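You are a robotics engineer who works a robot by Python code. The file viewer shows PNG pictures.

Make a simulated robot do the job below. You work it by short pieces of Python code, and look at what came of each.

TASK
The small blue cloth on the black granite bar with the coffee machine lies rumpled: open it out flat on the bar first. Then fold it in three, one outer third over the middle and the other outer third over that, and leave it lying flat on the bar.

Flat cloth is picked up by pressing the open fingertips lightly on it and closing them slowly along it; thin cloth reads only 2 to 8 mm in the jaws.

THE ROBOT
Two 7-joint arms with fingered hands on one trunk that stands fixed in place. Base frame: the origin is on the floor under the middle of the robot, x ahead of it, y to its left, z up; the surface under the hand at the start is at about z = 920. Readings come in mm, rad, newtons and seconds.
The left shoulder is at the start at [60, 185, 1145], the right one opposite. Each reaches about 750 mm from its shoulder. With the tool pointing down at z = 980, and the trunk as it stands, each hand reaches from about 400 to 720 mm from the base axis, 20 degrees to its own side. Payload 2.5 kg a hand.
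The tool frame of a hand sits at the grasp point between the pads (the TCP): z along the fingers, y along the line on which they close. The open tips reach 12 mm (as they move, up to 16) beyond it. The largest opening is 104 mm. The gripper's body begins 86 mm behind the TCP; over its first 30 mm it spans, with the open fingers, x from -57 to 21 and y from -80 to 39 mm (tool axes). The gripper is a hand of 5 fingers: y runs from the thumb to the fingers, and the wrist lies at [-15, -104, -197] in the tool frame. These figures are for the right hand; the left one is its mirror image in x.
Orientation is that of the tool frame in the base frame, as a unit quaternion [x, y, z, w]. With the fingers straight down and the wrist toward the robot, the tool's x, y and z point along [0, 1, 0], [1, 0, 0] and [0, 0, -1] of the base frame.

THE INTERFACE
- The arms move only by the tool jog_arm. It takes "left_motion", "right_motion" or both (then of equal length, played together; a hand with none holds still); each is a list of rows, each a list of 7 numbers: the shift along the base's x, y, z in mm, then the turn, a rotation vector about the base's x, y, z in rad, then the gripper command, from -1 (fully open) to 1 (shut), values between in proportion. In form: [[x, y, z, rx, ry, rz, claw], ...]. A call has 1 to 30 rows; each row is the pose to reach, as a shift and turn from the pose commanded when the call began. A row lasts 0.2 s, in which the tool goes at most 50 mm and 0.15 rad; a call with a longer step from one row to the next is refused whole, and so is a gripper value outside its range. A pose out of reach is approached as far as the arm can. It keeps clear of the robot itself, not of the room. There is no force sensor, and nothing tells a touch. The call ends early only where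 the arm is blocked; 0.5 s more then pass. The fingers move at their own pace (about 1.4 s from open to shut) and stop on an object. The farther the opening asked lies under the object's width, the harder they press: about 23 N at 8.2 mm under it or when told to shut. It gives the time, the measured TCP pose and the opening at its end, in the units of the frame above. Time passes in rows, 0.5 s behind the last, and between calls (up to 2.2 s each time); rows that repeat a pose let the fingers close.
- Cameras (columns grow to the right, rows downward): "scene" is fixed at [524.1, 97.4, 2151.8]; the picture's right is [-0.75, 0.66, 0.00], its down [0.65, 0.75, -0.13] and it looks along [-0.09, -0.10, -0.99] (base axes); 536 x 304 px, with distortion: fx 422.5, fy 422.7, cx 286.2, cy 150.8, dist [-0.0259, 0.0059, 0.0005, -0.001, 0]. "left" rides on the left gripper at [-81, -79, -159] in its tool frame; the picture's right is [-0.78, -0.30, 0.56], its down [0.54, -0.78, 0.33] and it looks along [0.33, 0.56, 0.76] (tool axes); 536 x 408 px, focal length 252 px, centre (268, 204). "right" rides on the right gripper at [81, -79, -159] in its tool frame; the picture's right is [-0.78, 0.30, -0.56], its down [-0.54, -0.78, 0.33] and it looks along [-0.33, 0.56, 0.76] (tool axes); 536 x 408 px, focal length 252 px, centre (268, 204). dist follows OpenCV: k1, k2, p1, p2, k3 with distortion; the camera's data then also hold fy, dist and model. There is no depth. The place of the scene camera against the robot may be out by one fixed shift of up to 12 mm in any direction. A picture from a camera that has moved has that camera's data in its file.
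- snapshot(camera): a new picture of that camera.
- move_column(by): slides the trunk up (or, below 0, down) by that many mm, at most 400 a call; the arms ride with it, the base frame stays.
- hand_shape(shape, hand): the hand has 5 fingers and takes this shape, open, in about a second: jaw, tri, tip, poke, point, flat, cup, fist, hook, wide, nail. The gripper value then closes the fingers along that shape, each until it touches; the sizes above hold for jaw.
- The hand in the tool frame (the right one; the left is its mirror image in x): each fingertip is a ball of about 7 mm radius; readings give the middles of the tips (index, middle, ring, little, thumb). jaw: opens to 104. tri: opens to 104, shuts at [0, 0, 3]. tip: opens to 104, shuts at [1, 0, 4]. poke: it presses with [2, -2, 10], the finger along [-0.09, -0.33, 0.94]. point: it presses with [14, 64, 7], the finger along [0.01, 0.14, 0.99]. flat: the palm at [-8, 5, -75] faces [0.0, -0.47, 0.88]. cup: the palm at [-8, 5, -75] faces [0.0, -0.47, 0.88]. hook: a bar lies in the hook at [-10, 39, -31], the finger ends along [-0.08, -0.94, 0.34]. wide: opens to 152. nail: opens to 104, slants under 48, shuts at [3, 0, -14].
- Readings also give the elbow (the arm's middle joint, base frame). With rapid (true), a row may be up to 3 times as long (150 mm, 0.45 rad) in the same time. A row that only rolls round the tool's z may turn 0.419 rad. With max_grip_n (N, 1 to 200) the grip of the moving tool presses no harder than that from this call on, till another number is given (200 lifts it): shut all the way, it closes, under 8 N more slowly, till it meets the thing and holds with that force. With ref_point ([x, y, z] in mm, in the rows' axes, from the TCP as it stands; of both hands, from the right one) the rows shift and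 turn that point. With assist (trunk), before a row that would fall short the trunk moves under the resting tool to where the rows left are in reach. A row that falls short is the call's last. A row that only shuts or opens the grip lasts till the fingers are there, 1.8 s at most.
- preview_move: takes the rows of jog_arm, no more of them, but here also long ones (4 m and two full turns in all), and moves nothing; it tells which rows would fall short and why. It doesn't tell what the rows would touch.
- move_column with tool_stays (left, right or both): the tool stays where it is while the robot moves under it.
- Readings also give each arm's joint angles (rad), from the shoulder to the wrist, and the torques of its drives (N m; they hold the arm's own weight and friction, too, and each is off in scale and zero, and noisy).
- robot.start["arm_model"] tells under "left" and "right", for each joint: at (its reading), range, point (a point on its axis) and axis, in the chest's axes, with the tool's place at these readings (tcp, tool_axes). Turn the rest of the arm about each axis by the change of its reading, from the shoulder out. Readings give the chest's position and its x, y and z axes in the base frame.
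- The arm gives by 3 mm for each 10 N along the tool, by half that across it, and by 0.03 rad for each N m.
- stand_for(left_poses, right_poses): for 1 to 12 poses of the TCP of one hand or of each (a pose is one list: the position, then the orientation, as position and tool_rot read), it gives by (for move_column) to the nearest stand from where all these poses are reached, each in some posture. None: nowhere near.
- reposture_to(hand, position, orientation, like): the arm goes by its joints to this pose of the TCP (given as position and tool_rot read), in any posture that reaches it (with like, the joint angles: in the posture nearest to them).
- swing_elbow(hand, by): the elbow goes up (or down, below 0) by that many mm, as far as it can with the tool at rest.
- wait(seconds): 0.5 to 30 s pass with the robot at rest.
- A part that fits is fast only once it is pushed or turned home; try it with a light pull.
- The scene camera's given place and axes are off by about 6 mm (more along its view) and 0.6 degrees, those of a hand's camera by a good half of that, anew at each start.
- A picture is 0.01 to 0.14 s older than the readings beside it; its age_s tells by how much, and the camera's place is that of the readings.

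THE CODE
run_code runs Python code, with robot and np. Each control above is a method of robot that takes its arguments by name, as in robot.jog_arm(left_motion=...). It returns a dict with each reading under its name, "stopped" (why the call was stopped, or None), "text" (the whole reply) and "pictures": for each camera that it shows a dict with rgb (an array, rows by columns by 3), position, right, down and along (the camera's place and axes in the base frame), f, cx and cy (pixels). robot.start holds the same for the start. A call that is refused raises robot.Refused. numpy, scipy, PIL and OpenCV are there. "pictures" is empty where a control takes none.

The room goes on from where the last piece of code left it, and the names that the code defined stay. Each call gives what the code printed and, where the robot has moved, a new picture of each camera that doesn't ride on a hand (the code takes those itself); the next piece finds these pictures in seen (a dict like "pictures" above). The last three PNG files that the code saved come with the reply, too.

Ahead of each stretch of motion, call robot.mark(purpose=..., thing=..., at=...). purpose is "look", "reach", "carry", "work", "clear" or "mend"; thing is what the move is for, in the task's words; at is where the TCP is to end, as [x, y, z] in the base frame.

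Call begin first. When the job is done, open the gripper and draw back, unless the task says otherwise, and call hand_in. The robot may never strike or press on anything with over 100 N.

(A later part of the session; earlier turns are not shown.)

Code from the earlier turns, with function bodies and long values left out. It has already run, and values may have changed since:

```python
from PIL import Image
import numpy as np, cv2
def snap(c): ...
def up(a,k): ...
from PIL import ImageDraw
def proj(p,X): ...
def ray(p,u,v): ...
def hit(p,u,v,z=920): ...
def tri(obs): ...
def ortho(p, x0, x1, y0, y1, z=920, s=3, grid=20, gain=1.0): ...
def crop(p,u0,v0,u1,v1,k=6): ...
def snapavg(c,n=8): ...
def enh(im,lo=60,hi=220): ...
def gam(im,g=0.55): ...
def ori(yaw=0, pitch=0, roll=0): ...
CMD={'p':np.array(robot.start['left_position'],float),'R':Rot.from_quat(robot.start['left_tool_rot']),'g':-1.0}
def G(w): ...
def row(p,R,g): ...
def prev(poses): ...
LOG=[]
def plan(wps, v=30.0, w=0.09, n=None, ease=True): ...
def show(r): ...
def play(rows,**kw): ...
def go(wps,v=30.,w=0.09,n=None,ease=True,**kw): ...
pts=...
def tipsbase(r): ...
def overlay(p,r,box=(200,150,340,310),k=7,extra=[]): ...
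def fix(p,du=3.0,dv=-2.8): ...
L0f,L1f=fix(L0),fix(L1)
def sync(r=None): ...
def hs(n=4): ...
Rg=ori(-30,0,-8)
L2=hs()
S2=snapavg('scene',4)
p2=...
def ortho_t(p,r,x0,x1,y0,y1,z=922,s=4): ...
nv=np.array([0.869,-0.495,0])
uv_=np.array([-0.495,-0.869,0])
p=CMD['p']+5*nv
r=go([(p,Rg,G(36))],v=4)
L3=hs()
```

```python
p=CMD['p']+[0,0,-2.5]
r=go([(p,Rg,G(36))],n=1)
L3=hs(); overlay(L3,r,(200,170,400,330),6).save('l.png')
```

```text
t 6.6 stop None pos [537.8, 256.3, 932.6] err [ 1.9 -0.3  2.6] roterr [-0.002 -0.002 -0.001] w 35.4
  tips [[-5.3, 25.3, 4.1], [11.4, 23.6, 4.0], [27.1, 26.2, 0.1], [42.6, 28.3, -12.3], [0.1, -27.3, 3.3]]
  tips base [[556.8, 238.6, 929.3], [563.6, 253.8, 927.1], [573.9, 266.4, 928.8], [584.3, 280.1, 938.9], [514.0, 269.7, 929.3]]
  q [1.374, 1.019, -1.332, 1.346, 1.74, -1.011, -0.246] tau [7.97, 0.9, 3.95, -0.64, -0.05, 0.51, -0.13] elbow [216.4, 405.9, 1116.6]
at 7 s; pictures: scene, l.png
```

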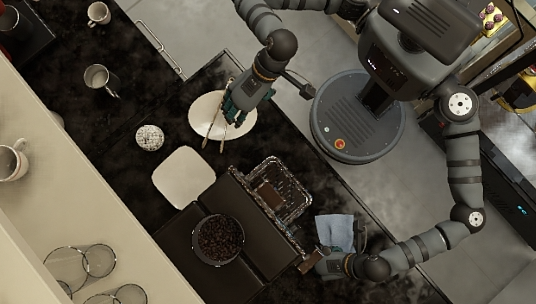

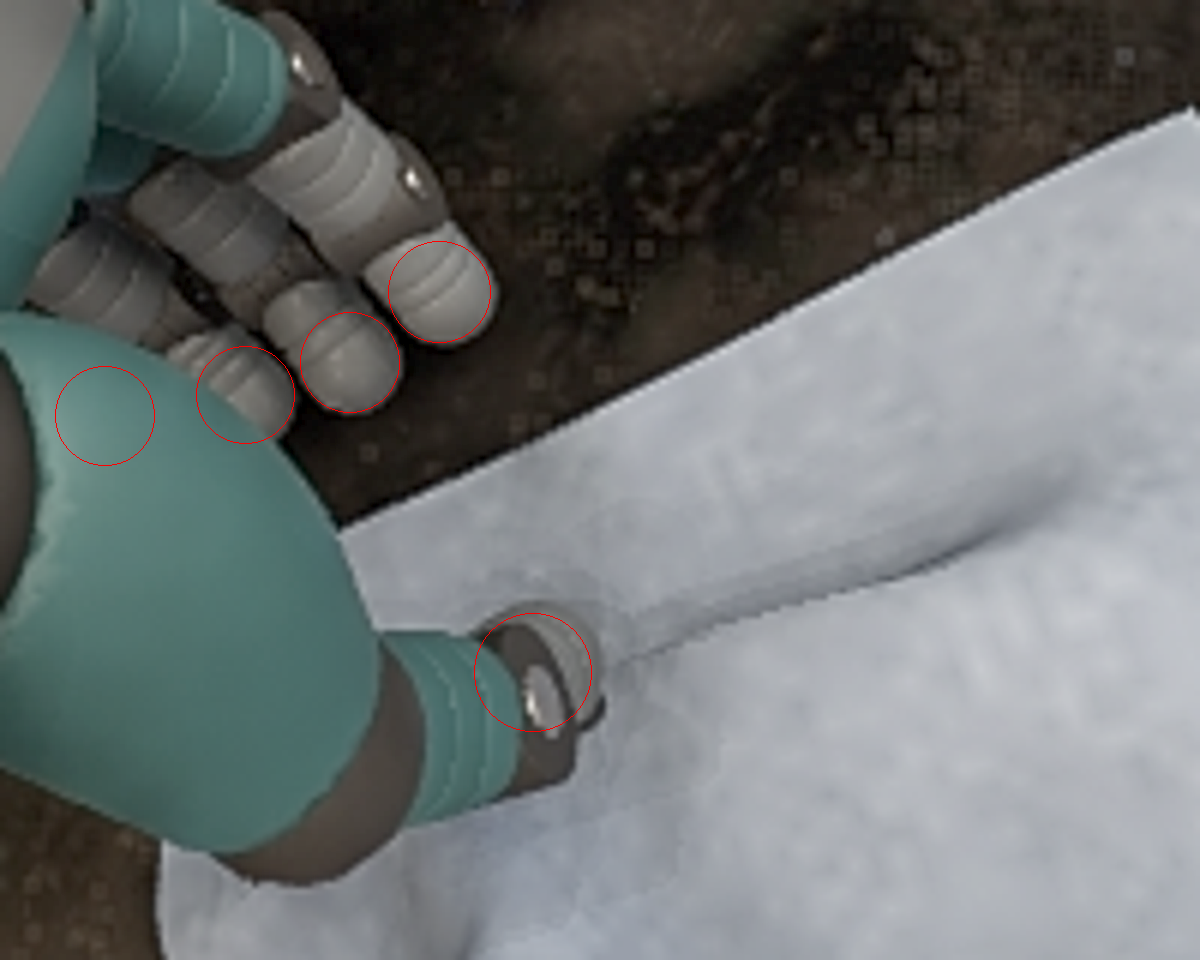

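```python
robot.mark(purpose='work',thing='pinch the far edge of the small blue cloth',at=[537,257,931])
Rg2=ori(-30,-1,-7)
p=CMD['p'].copy()
rows=[row(p,Rg2,g) for g in np.linspace(G(36),1,9)[1:]]+[row(p,Rg2,1)]
r=play(rows)
L4=hs(); overlay(L4,r,(200,170,400,330),6).save('l.png'); gam(up(L4['rgb'],2),0.7).save('r.png')
```

```text
t 10.0 stop None pos [537.5, 256.8, 932.0] err [1.6 0.2 2. ] roterr [-0.002  0.004 -0.003] w 3.8
  tips [[-7.2, 7.5, 2.7], [12.0, 5.9, 2.3], [27.8, 5.5, 0.7], [42.9, 7.1, -11.8], [0.0, 2.9, -1.6]]
  tips base [[540.2, 246.5, 930.3], [548.5, 263.8, 928.3], [556.1, 277.8, 927.9], [565.7, 291.4, 938.4], [540.1, 255.5, 933.6]]
  q [1.367, 1.033, -1.333, 1.374, 1.723, -0.986, -0.237] tau [8.7, 1.71, 4.51, 0.28, 0.24, 0.39, 0.0] elbow [213.2, 406.8, 1119.3]
at 10 s; pictures: scene, l.png, r.png
```

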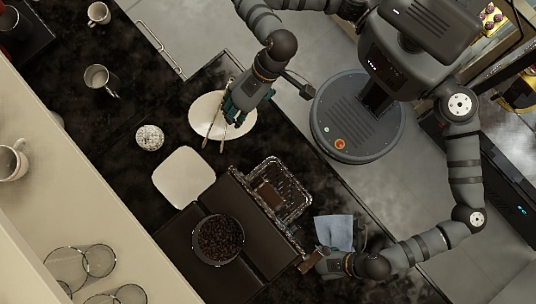

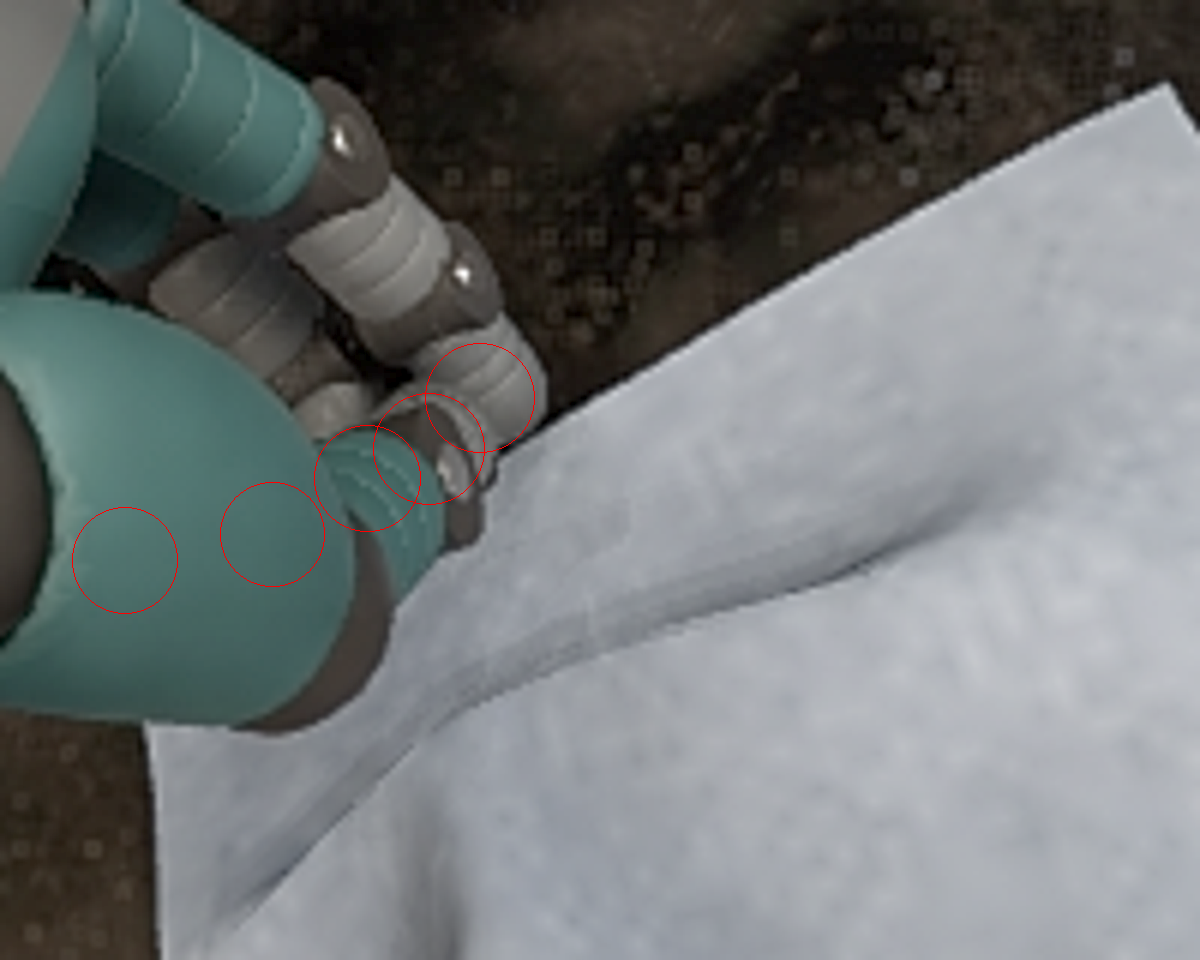

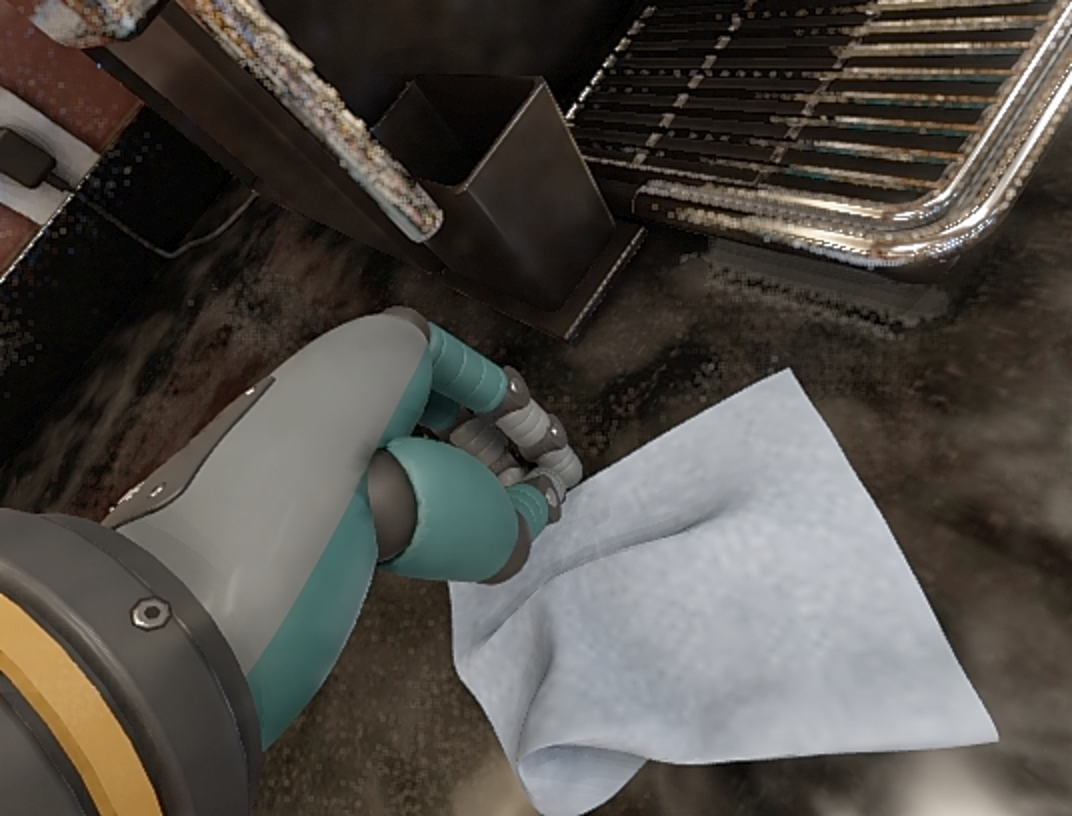

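```python
ortho_t(L4,LOG[-1],380,610,130,390).save('l.png')
for u,v in [(789/2,368/2),(200+510/6,170+455/6),(200+800/6,170+275/6),(200+600/6,170+625/6),(200+440/6,170+715/6)]:
    X=hit(L4,u-.5,v-.5,922); print(X.round(1),'d',((X-[571,309,922])@uv_).round(1),'n',((X-[571,309,922])@nv).round(1))
```

```text
[493.5 169.9 922. ] d 159.2 n 1.5
[536.6 250.4 922. ] d 68.0 n -0.8
[517.6 210.8 922. ] d 111.8 n 2.2
[513.1 260.3 922. ] d 71.0 n -26.2
[523.6 281.4 922. ] d 47.5 n -27.5
at 10 s; pictures: l.png
```

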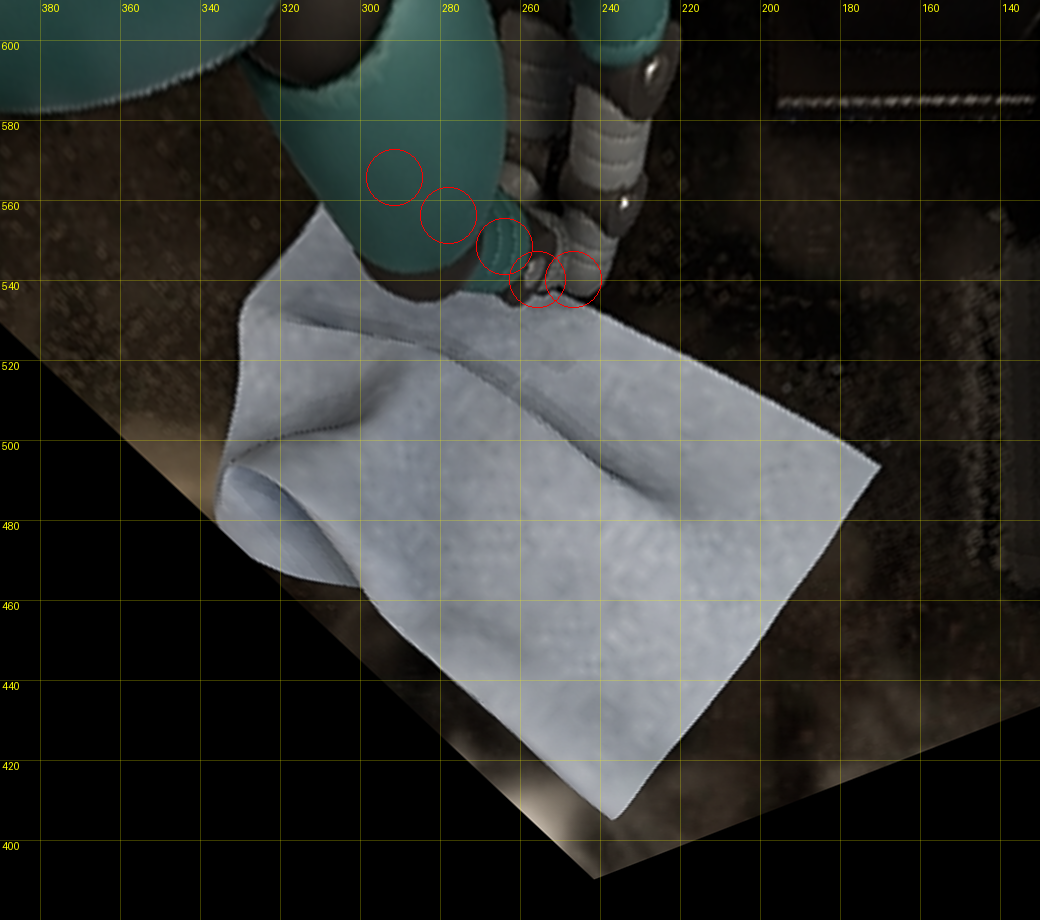

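```python
robot.mark(purpose='mend',thing='grip the far edge of the small blue cloth anew',at=[537,268,931])
sync()
O=np.array([571,309,0.])
def at(d,n,z): return O+d*uv_+n*nv+[0,0,z]
Rg=ori(-30,-1,-1)
r=go([(at(58,-2,940),ori(-30,-1,-4),G(16)),(at(53,-7,938),Rg,G(28)),(at(53,-7,932),Rg,G(28))],n=7,ease=False)
L5=hs(); overlay(L5,r,(200,170,400,330),6).save('l.png'); ortho_t(L5,r,380,610,130,390).save('r.png')
T=tipsbase(r); print(((T-O)@uv_).round(1),((T-O)@nv).round(1))
```

```text
t 12.0 stop None pos [537.4, 267.6, 931.9] err [-1.3  1.2 -0.1] roterr [ 0.    -0.    -0.002] w 27.8
  tips [[-6.4, 19.5, 3.9], [11.7, 21.1, 4.8], [27.6, 21.0, 0.2], [42.7, 23.2, -12.6], [0.0, -20.7, 1.8]]
  tips base [[551.1, 252.2, 928.5], [561.6, 267.0, 927.3], [569.4, 280.9, 931.6], [578.8, 293.2, 944.2], [519.5, 277.9, 929.7]]
  q [1.415, 1.068, -1.405, 1.45, 1.625, -0.937, -0.188] tau [7.79, 0.74, 4.85, -0.42, 0.05, 0.48, -0.11] elbow [207.6, 413.5, 1124.9]
[59.2 41.1 25.2  9.9 52.5] [ 10.8  12.6  12.5  14.6 -29.4]
at 12 s; pictures: scene, l.png, r.png
```

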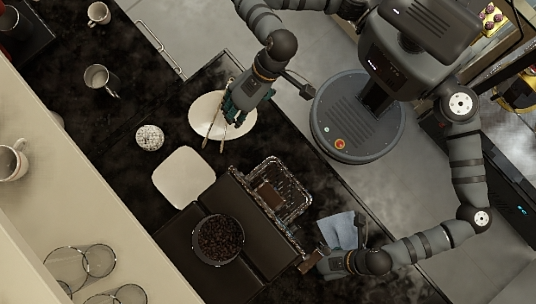

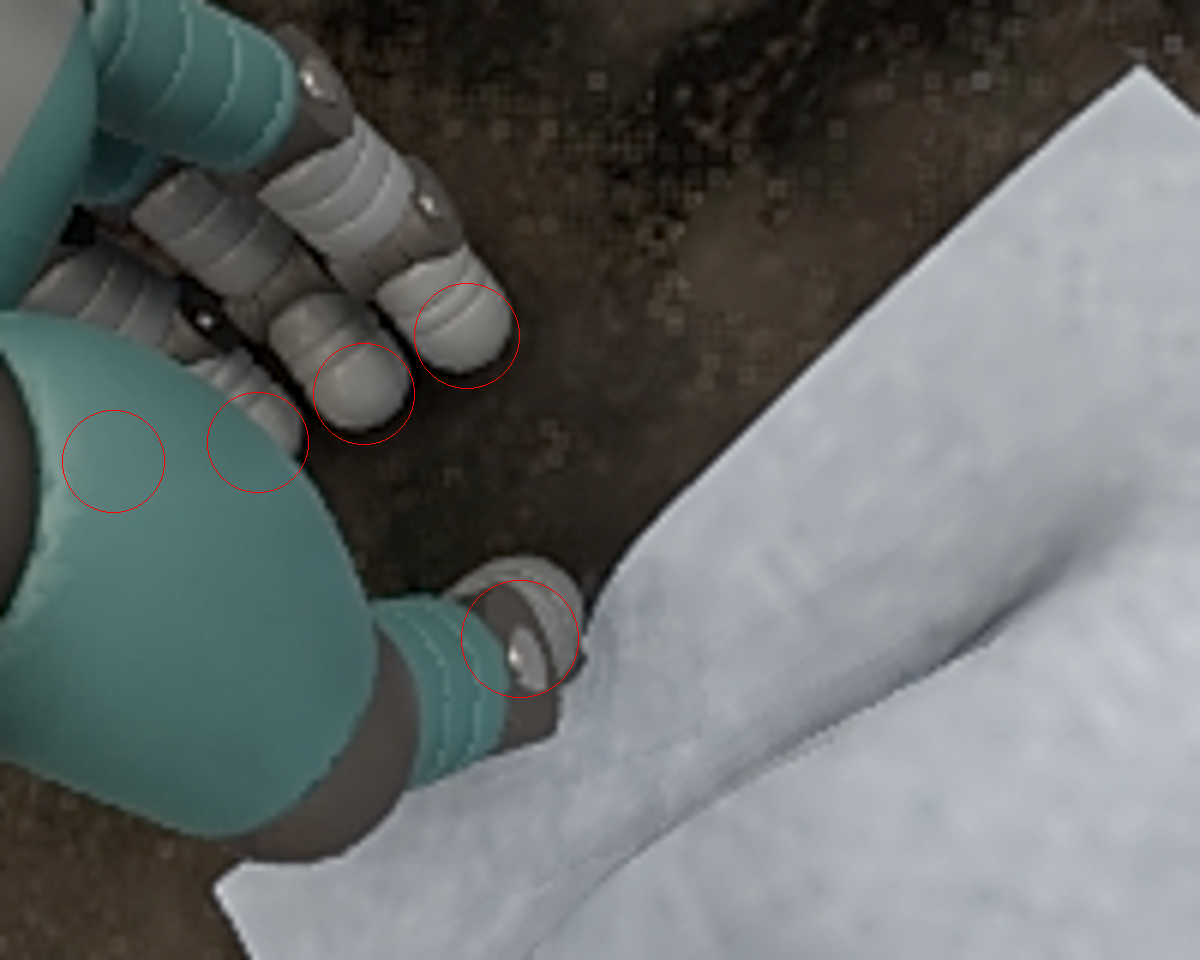

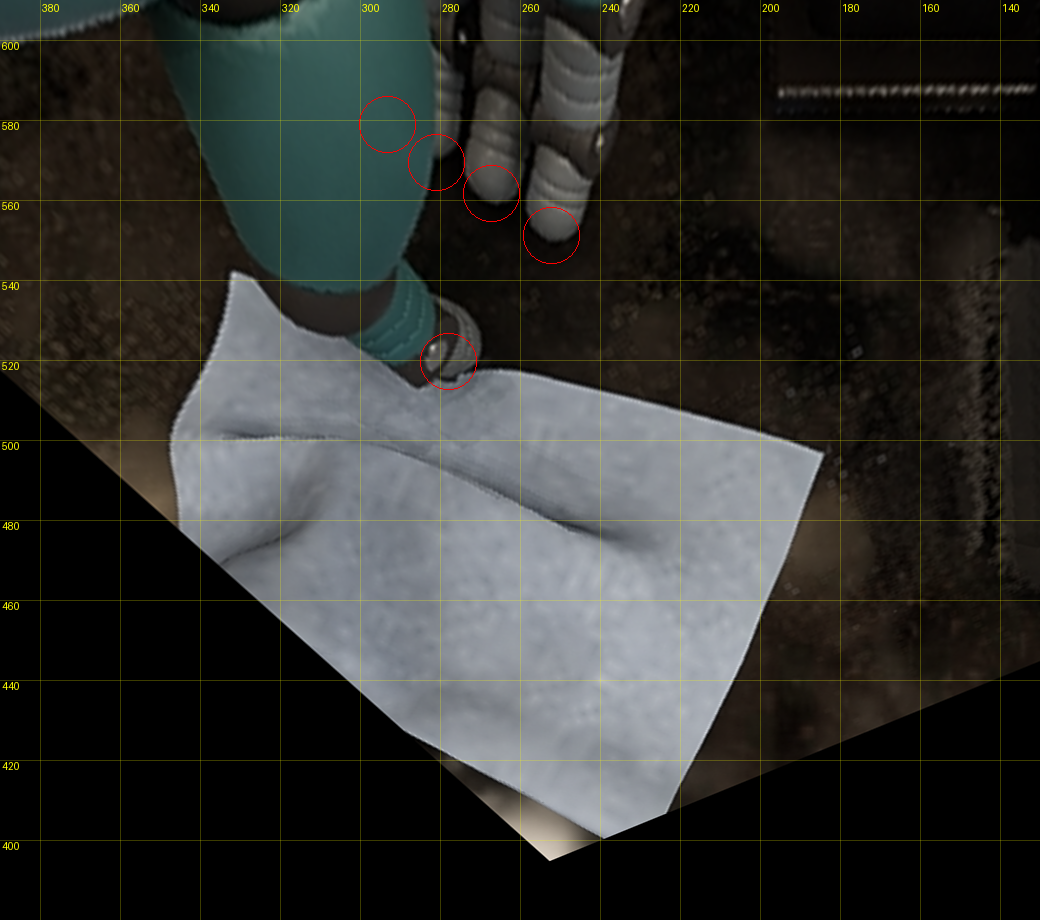

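```python
sync()
O=np.array([541,332,0.]); uv_=np.array([-0.285,-0.958,0]); nv=np.array([0.958,-0.285,0])
Rg=ori(-17,-3,0)
p0=CMD['p'].copy()
r=go([(p0+[2,0,14],ori(-27,-1,-1),G(28)),(at(63,0,953),ori(-20,-2,0),G(28)),(at(64,-8,946),Rg,G(28))],n=6,ease=False)
L6=hs(); overlay(L6,r,(200,170,400,330),6).save('l.png'); ortho_t(L6,r,370,600,140,400).save('r.png')
T=tipsbase(r); print(((T-O)@uv_).round(1),((T-O)@nv).round(1))
gam(up(L6['rgb'],2),0.7).save('s.png')
```

```text
t 13.7 stop None pos [516.4, 271.8, 944.1] err [ 1.3 -1.2 -1.9] roterr [-0.004  0.006  0.004] w 27.4
  tips [[-6.4, 19.5, 3.9], [11.7, 21.1, 4.8], [27.6, 21.0, 0.2], [42.7, 23.2, -12.6], [1.0, -21.9, 2.8]]
  tips base [[533.4, 260.0, 941.2], [540.2, 276.8, 940.3], [544.5, 292.2, 944.7], [550.4, 306.2, 957.6], [495.9, 279.0, 940.2]]
  q [1.438, 1.199, -1.428, 1.724, 1.346, -0.918, 0.286] tau [8.77, 0.38, 5.85, -0.24, -0.06, 0.72, -0.08] elbow [176.3, 430.3, 1132.8]
[71.2 53.1 37.2 22.  63.6] [ 13.2  14.9  14.7  16.3 -28.1]
at 14 s; pictures: scene, l.png, r.png, s.png
```

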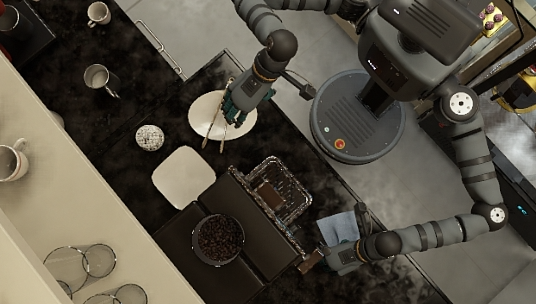

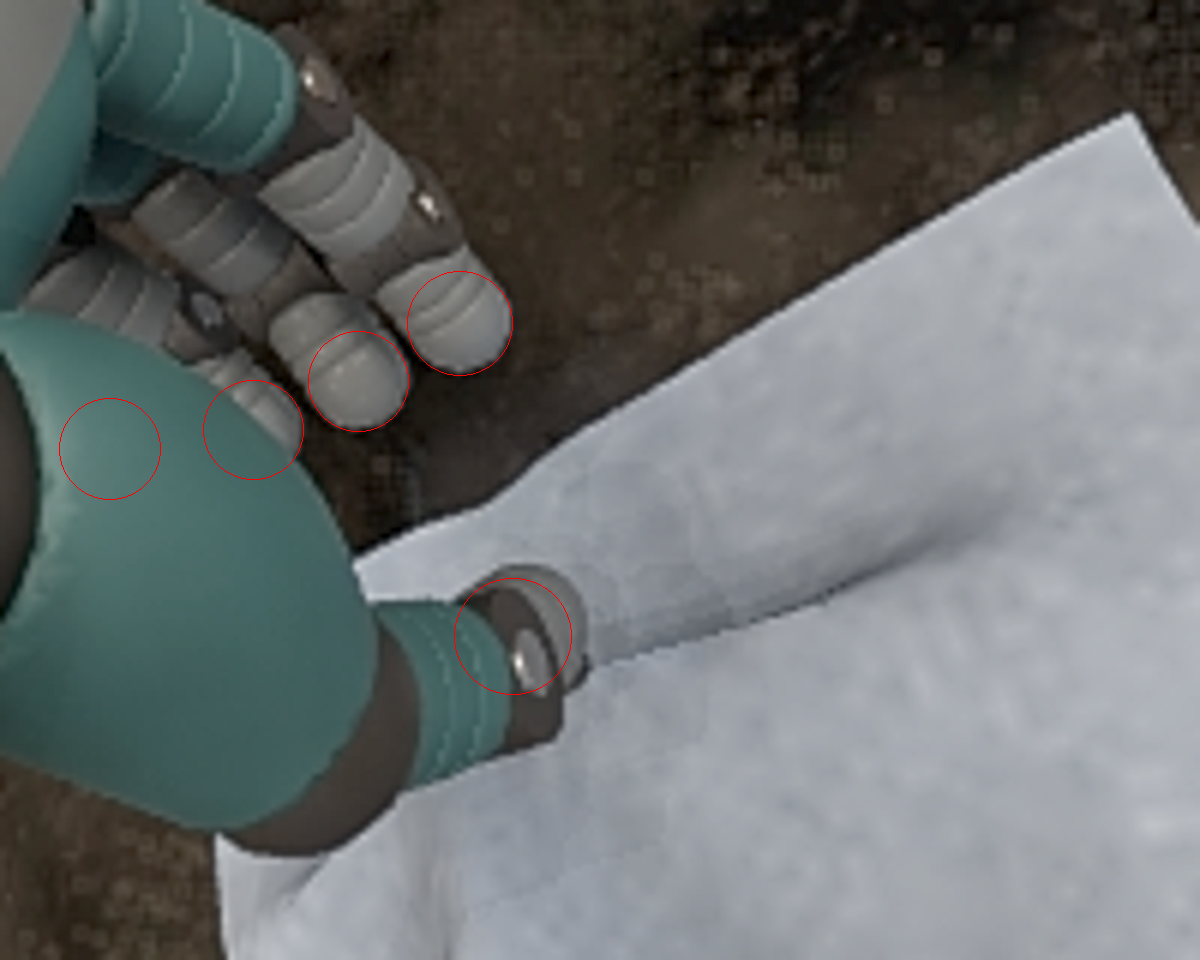

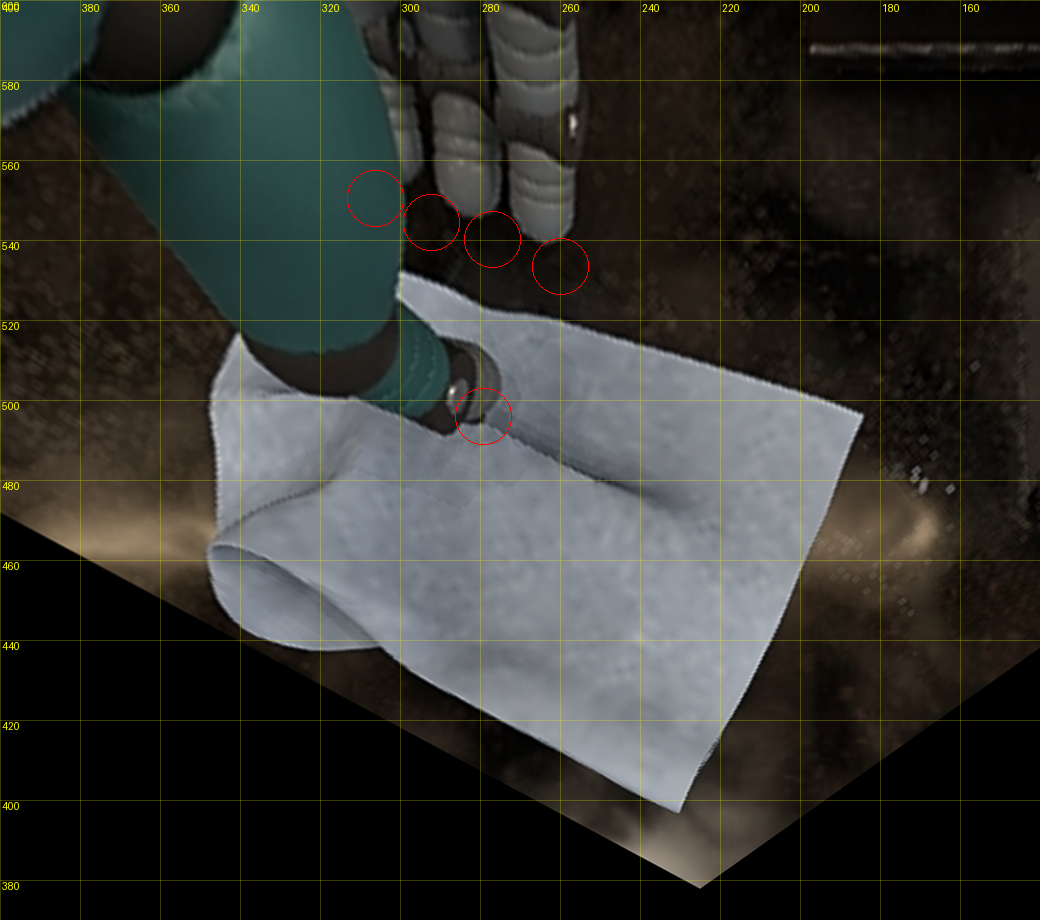

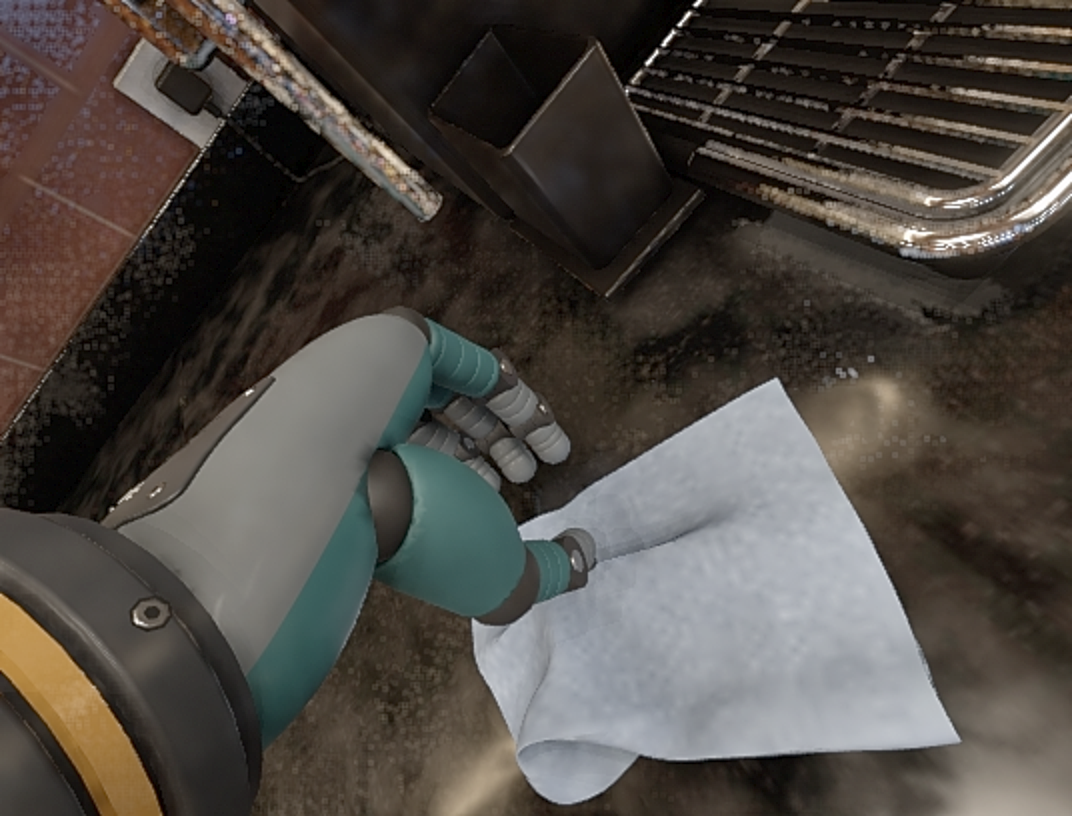

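```python
sync()
p=CMD['p'].copy(); p[2]=927.5
r=go([(p,Rg,G(28))],v=6)
L7=hs(); overlay(L7,r,(200,170,400,330),6).save('l.png')
T=tipsbase(r); print(((T-O)@uv_).round(1),((T-O)@nv).round(1))
```

```text
t 14.9 stop None pos [515.8, 271.7, 934.0] err [-0.6 -0.1  6.5] roterr [-0.003  0.001  0.001] w 28.3
  tips [[-6.4, 19.5, 3.9], [11.7, 21.1, 4.8], [27.6, 21.0, 0.2], [42.7, 23.2, -12.6], [1.1, -21.2, 2.9]]
  tips base [[532.8, 259.8, 931.1], [539.6, 276.7, 930.3], [543.9, 292.0, 934.8], [549.8, 306.0, 947.6], [496.0, 278.9, 930.0]]
  q [1.408, 1.196, -1.435, 1.721, 1.326, -0.887, 0.291] tau [5.54, 0.19, 2.82, -0.58, -0.05, 0.2, -0.16] elbow [177.9, 430.3, 1127.3]
[71.5 53.4 37.5 22.4 63.7] [ 12.7  14.4  14.2  15.8 -28. ]
at 15 s; pictures: scene, l.png
```

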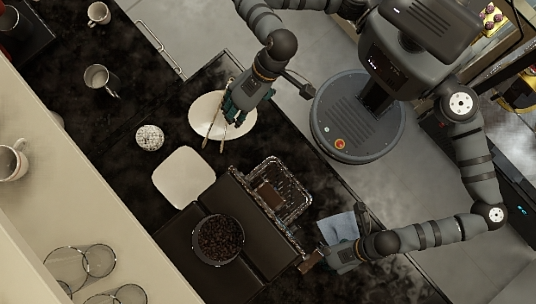

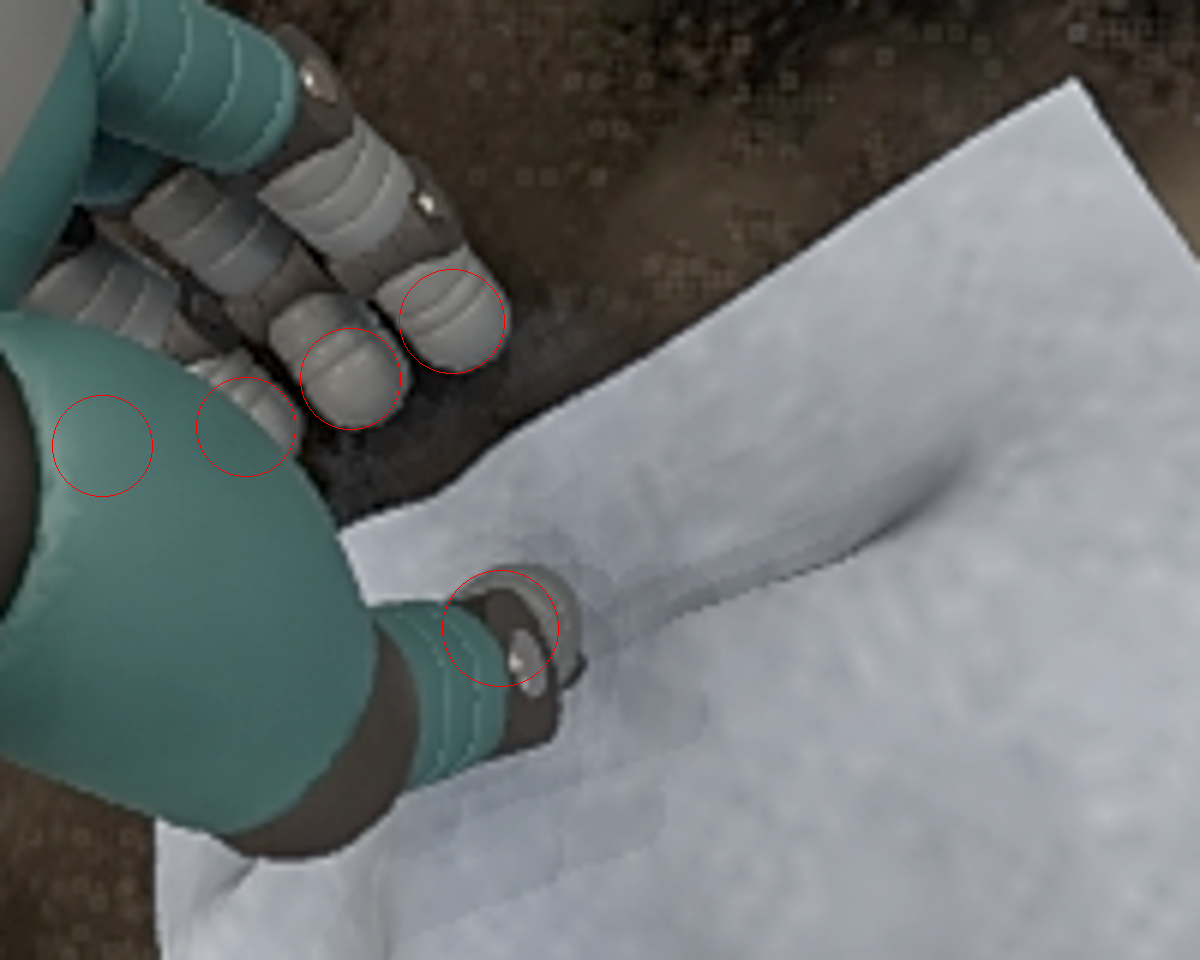

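```python
robot.mark(purpose='work',thing='pinch the far edge of the small blue cloth',at=[516,272,932])
Rg=ori(-17,-0.3,0.5)
p=CMD['p'].copy()
rows=[row(p,Rg,g) for g in np.linspace(G(28),G(10),6)[1:]]
r=play(rows)
L8=hs(); overlay(L8,r,(200,170,400,330),6).save('l.png')
T=tipsbase(r); print(((T-O)@uv_).round(1),((T-O)@nv).round(1))
```

```text
t 17.1 stop None pos [514.7, 272.0, 929.4] err [-1.7  0.2  1.9] roterr [-0.006 -0.007  0.003] w 10.4
  tips [[-5.6, 11.3, 1.8], [10.5, 10.1, 2.3], [28.5, 9.1, -0.2], [42.7, 10.5, -12.1], [-1.0, -2.2, 0.4]]
  tips base [[523.9, 263.4, 927.7], [527.4, 279.1, 927.3], [531.7, 296.6, 929.9], [536.9, 309.8, 941.8], [512.3, 271.7, 929.0]]
  q [1.421, 1.169, -1.436, 1.696, 1.332, -0.934, 0.286] tau [6.95, 1.4, 3.99, 0.1, 0.0, 0.05, -0.1] elbow [183.0, 424.8, 1130.4]
[70.6 54.5 36.5 22.4 66. ] [  3.2   2.1   1.1   2.4 -10.3]
at 17 s; pictures: scene, l.png
```

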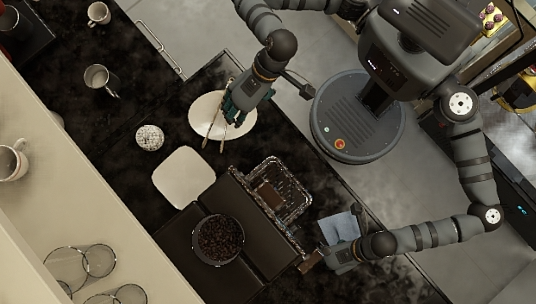

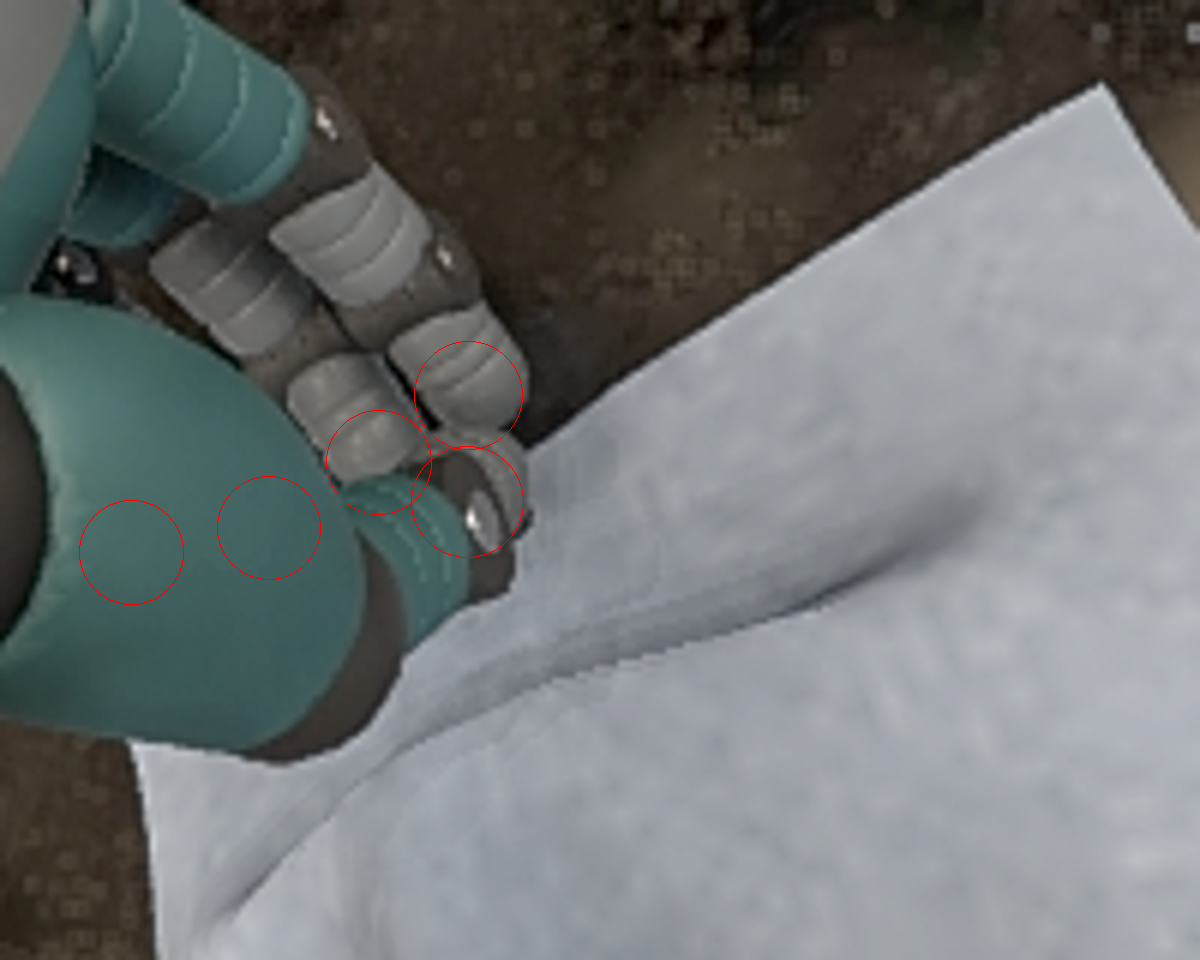

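```python
a=ortho_t(L7,LOG[-2],430,570,170,360,s=5); b=ortho_t(L8,LOG[-1],430,570,170,360,s=5)
im=Image.new('RGB',(a.width,a.height*2)); im.paste(a,(0,0)); im.paste(b,(0,a.height)); im.save('l.png')
gam(up(L8['rgb'],3),0.7).save('r.png')
print([ (k,LOG[-1][k]) for k in LOG[-1] if 'left' in k])
```

```text
[('left_position', [514.7, 272.0, 929.4]), ('left_tool_rot', [0.803, 0.596, 0.006, 0.004]), ('left_gripper_width', 10.4), ('left_shape', 'jaw'), ('left_fingertips', [[-5.6, 11.3, 1.8], [10.5, 10.1, 2.3], [28.5, 9.1, -0.2], [42.7, 10.5, -12.1], [-1.0, -2.2, 0.4]]), ('left_joint angles', [1.421, 1.169, -1.436, 1.696, 1.332, -0.934, 0.286]), ('left_joint torques', [6.95, 1.4, 3.99, 0.1, 0.0, 0.05, -0.1]), ('left_elbow', [183.0, 424.8, 1130.4]), ("left joints allow a turn about the tool's z of", [1.396, -2.618]), ('trunk travel left (down, up)', [-700.0, 150.0])]
at 17 s; pictures: l.png, r.png
```

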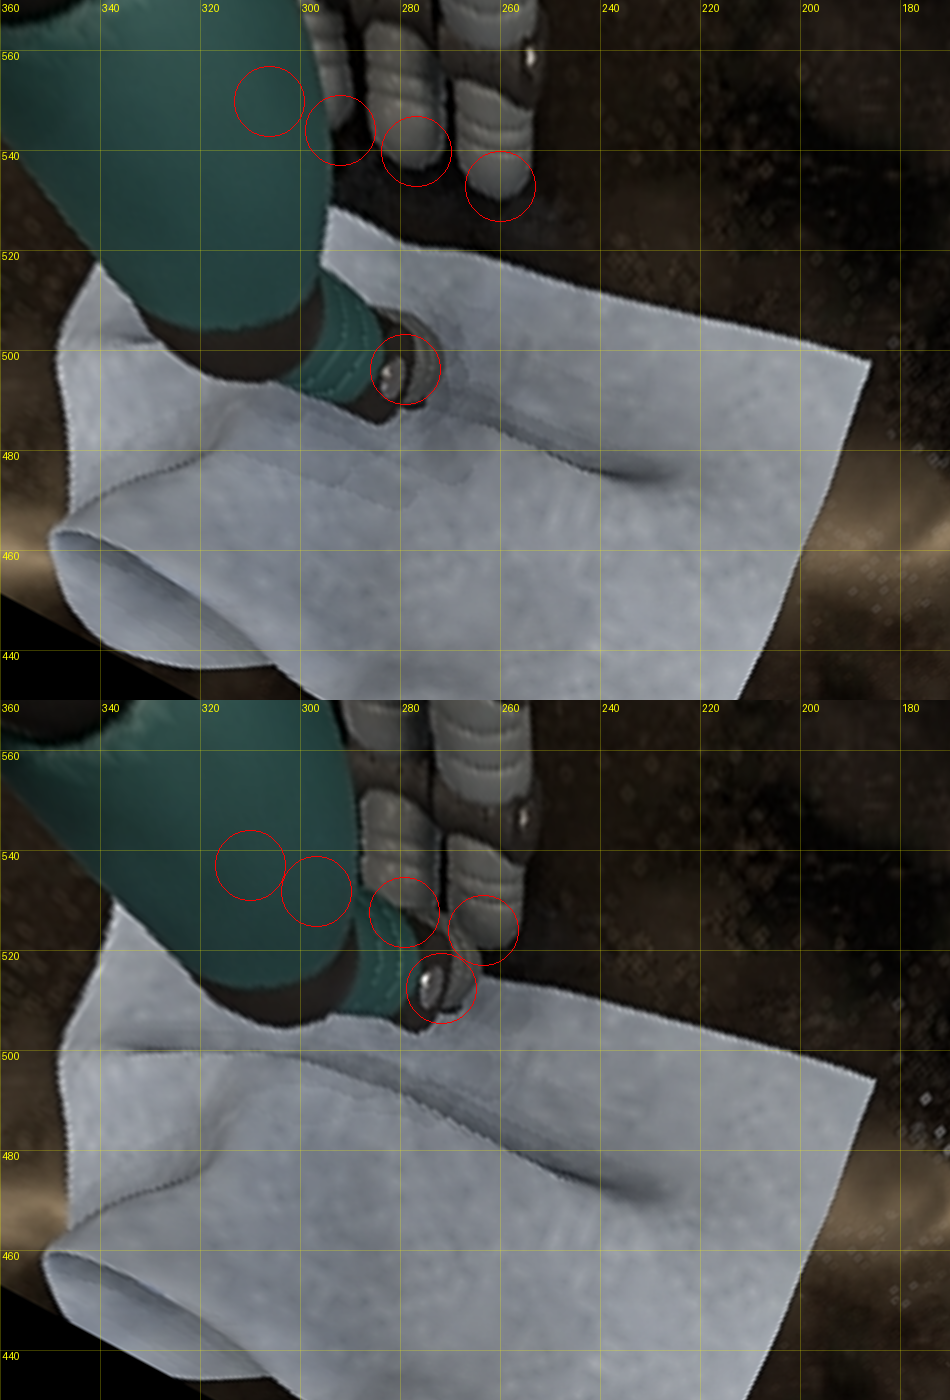

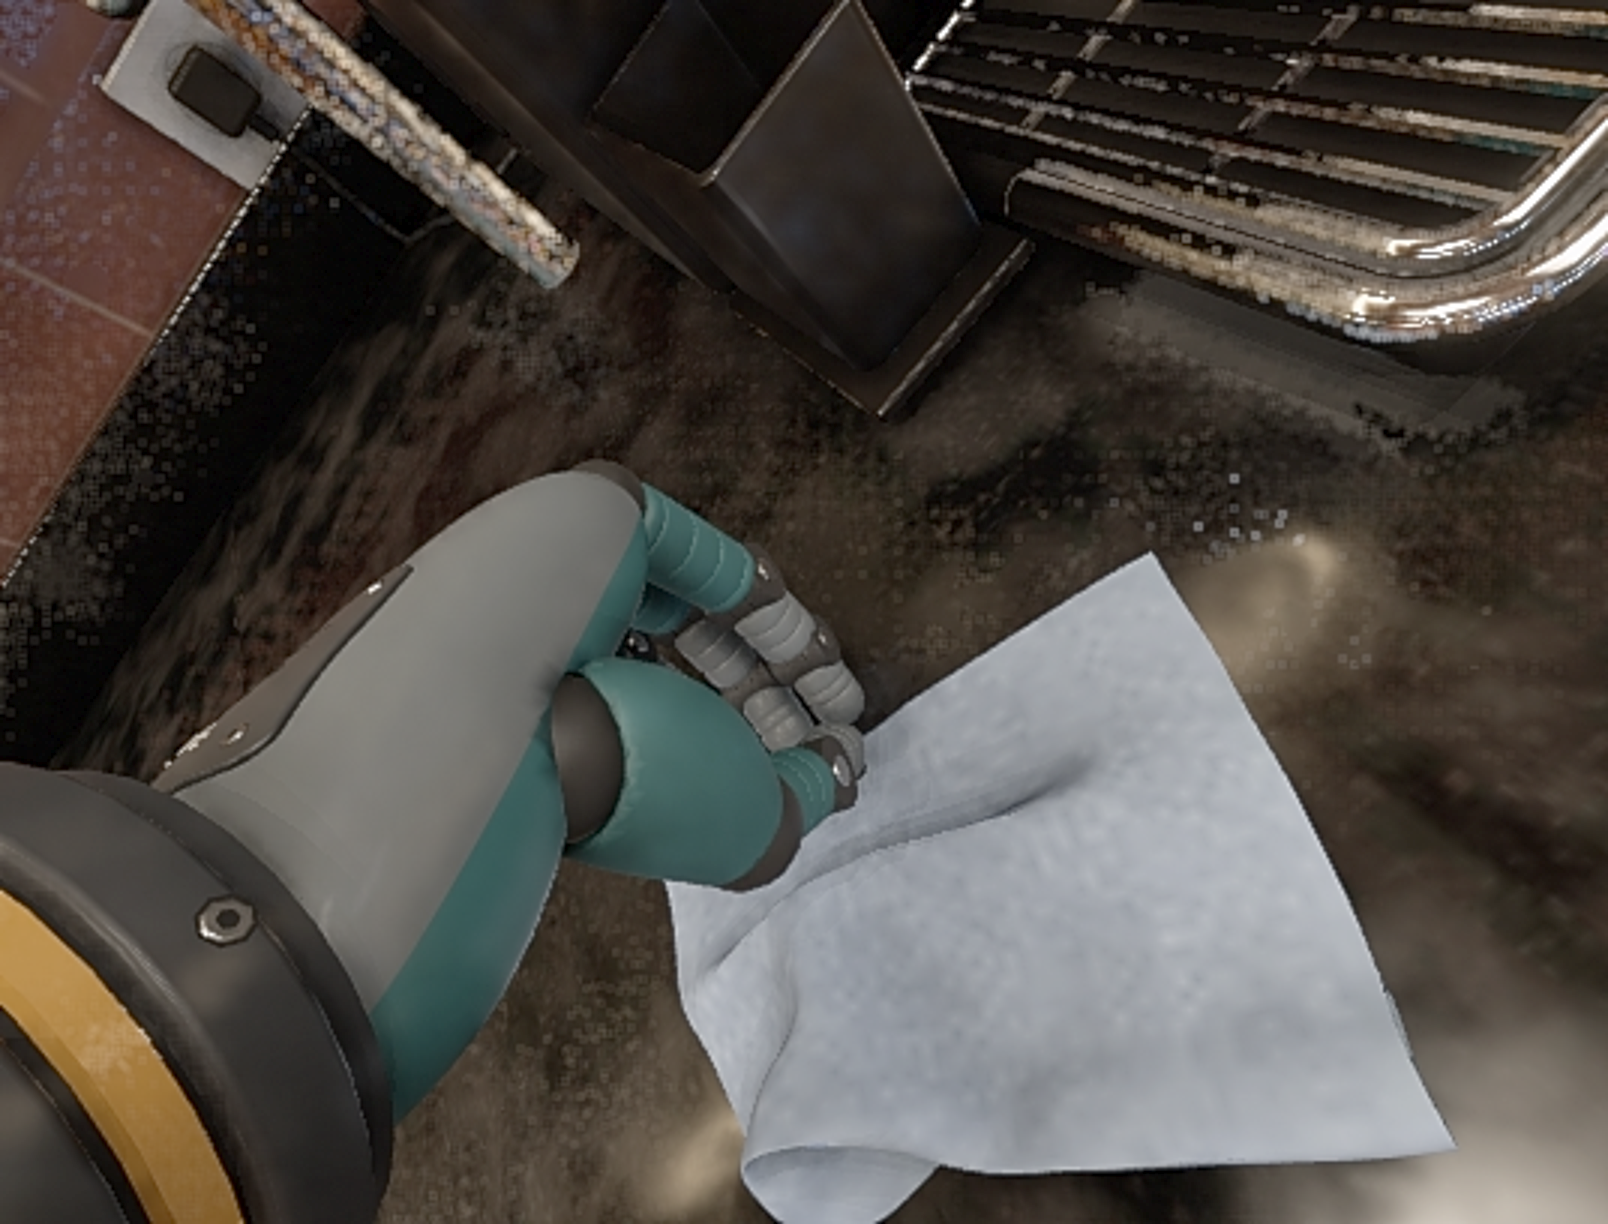

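```python
robot.mark(purpose='mend',thing='grip the small blue cloth anew with a longer bite',at=[499,270,930])
sync()
Rg=ori(-17,0,0.5)
p0=CMD['p'].copy()
r=go([(p0+[0,0,20],Rg,G(10)),(at(70,-14,956),Rg,G(30)),(at(72,-22,950),Rg,G(42)),(at(72,-22,932),Rg,G(42))],n=9,ease=False)
L9=hs(); overlay(L9,r,(200,170,400,330),6).save('l.png'); ortho_t(L9,r,370,600,140,400).save('r.png')
T=tipsbase(r); print(((T-O)@uv_).round(1),((T-O)@nv).round(1))
```

```text
t 19.5 stop None pos [499.5, 269.6, 933.1] err [0.1 0.3 1.1] roterr [-0.001 -0.004  0.003] w 42.0
  tips [[-5.7, 28.6, 3.4], [11.0, 27.8, 4.3], [28.3, 28.7, 0.3], [42.7, 31.5, -12.2], [0.9, -29.1, 3.7]]
  tips base [[525.2, 255.9, 929.8], [529.3, 272.1, 929.0], [535.2, 288.4, 933.2], [541.9, 301.3, 945.8], [471.9, 278.9, 929.3]]
  q [1.412, 1.208, -1.422, 1.77, 1.312, -0.958, 0.325] tau [7.96, 0.44, 5.18, -0.34, -0.18, 0.58, -0.06] elbow [173.8, 432.3, 1131.4]
[77.4 60.7 43.5 29.2 70.5] [  6.6   5.9   6.8   9.7 -51. ]
at 20 s; pictures: scene, l.png, r.png
```

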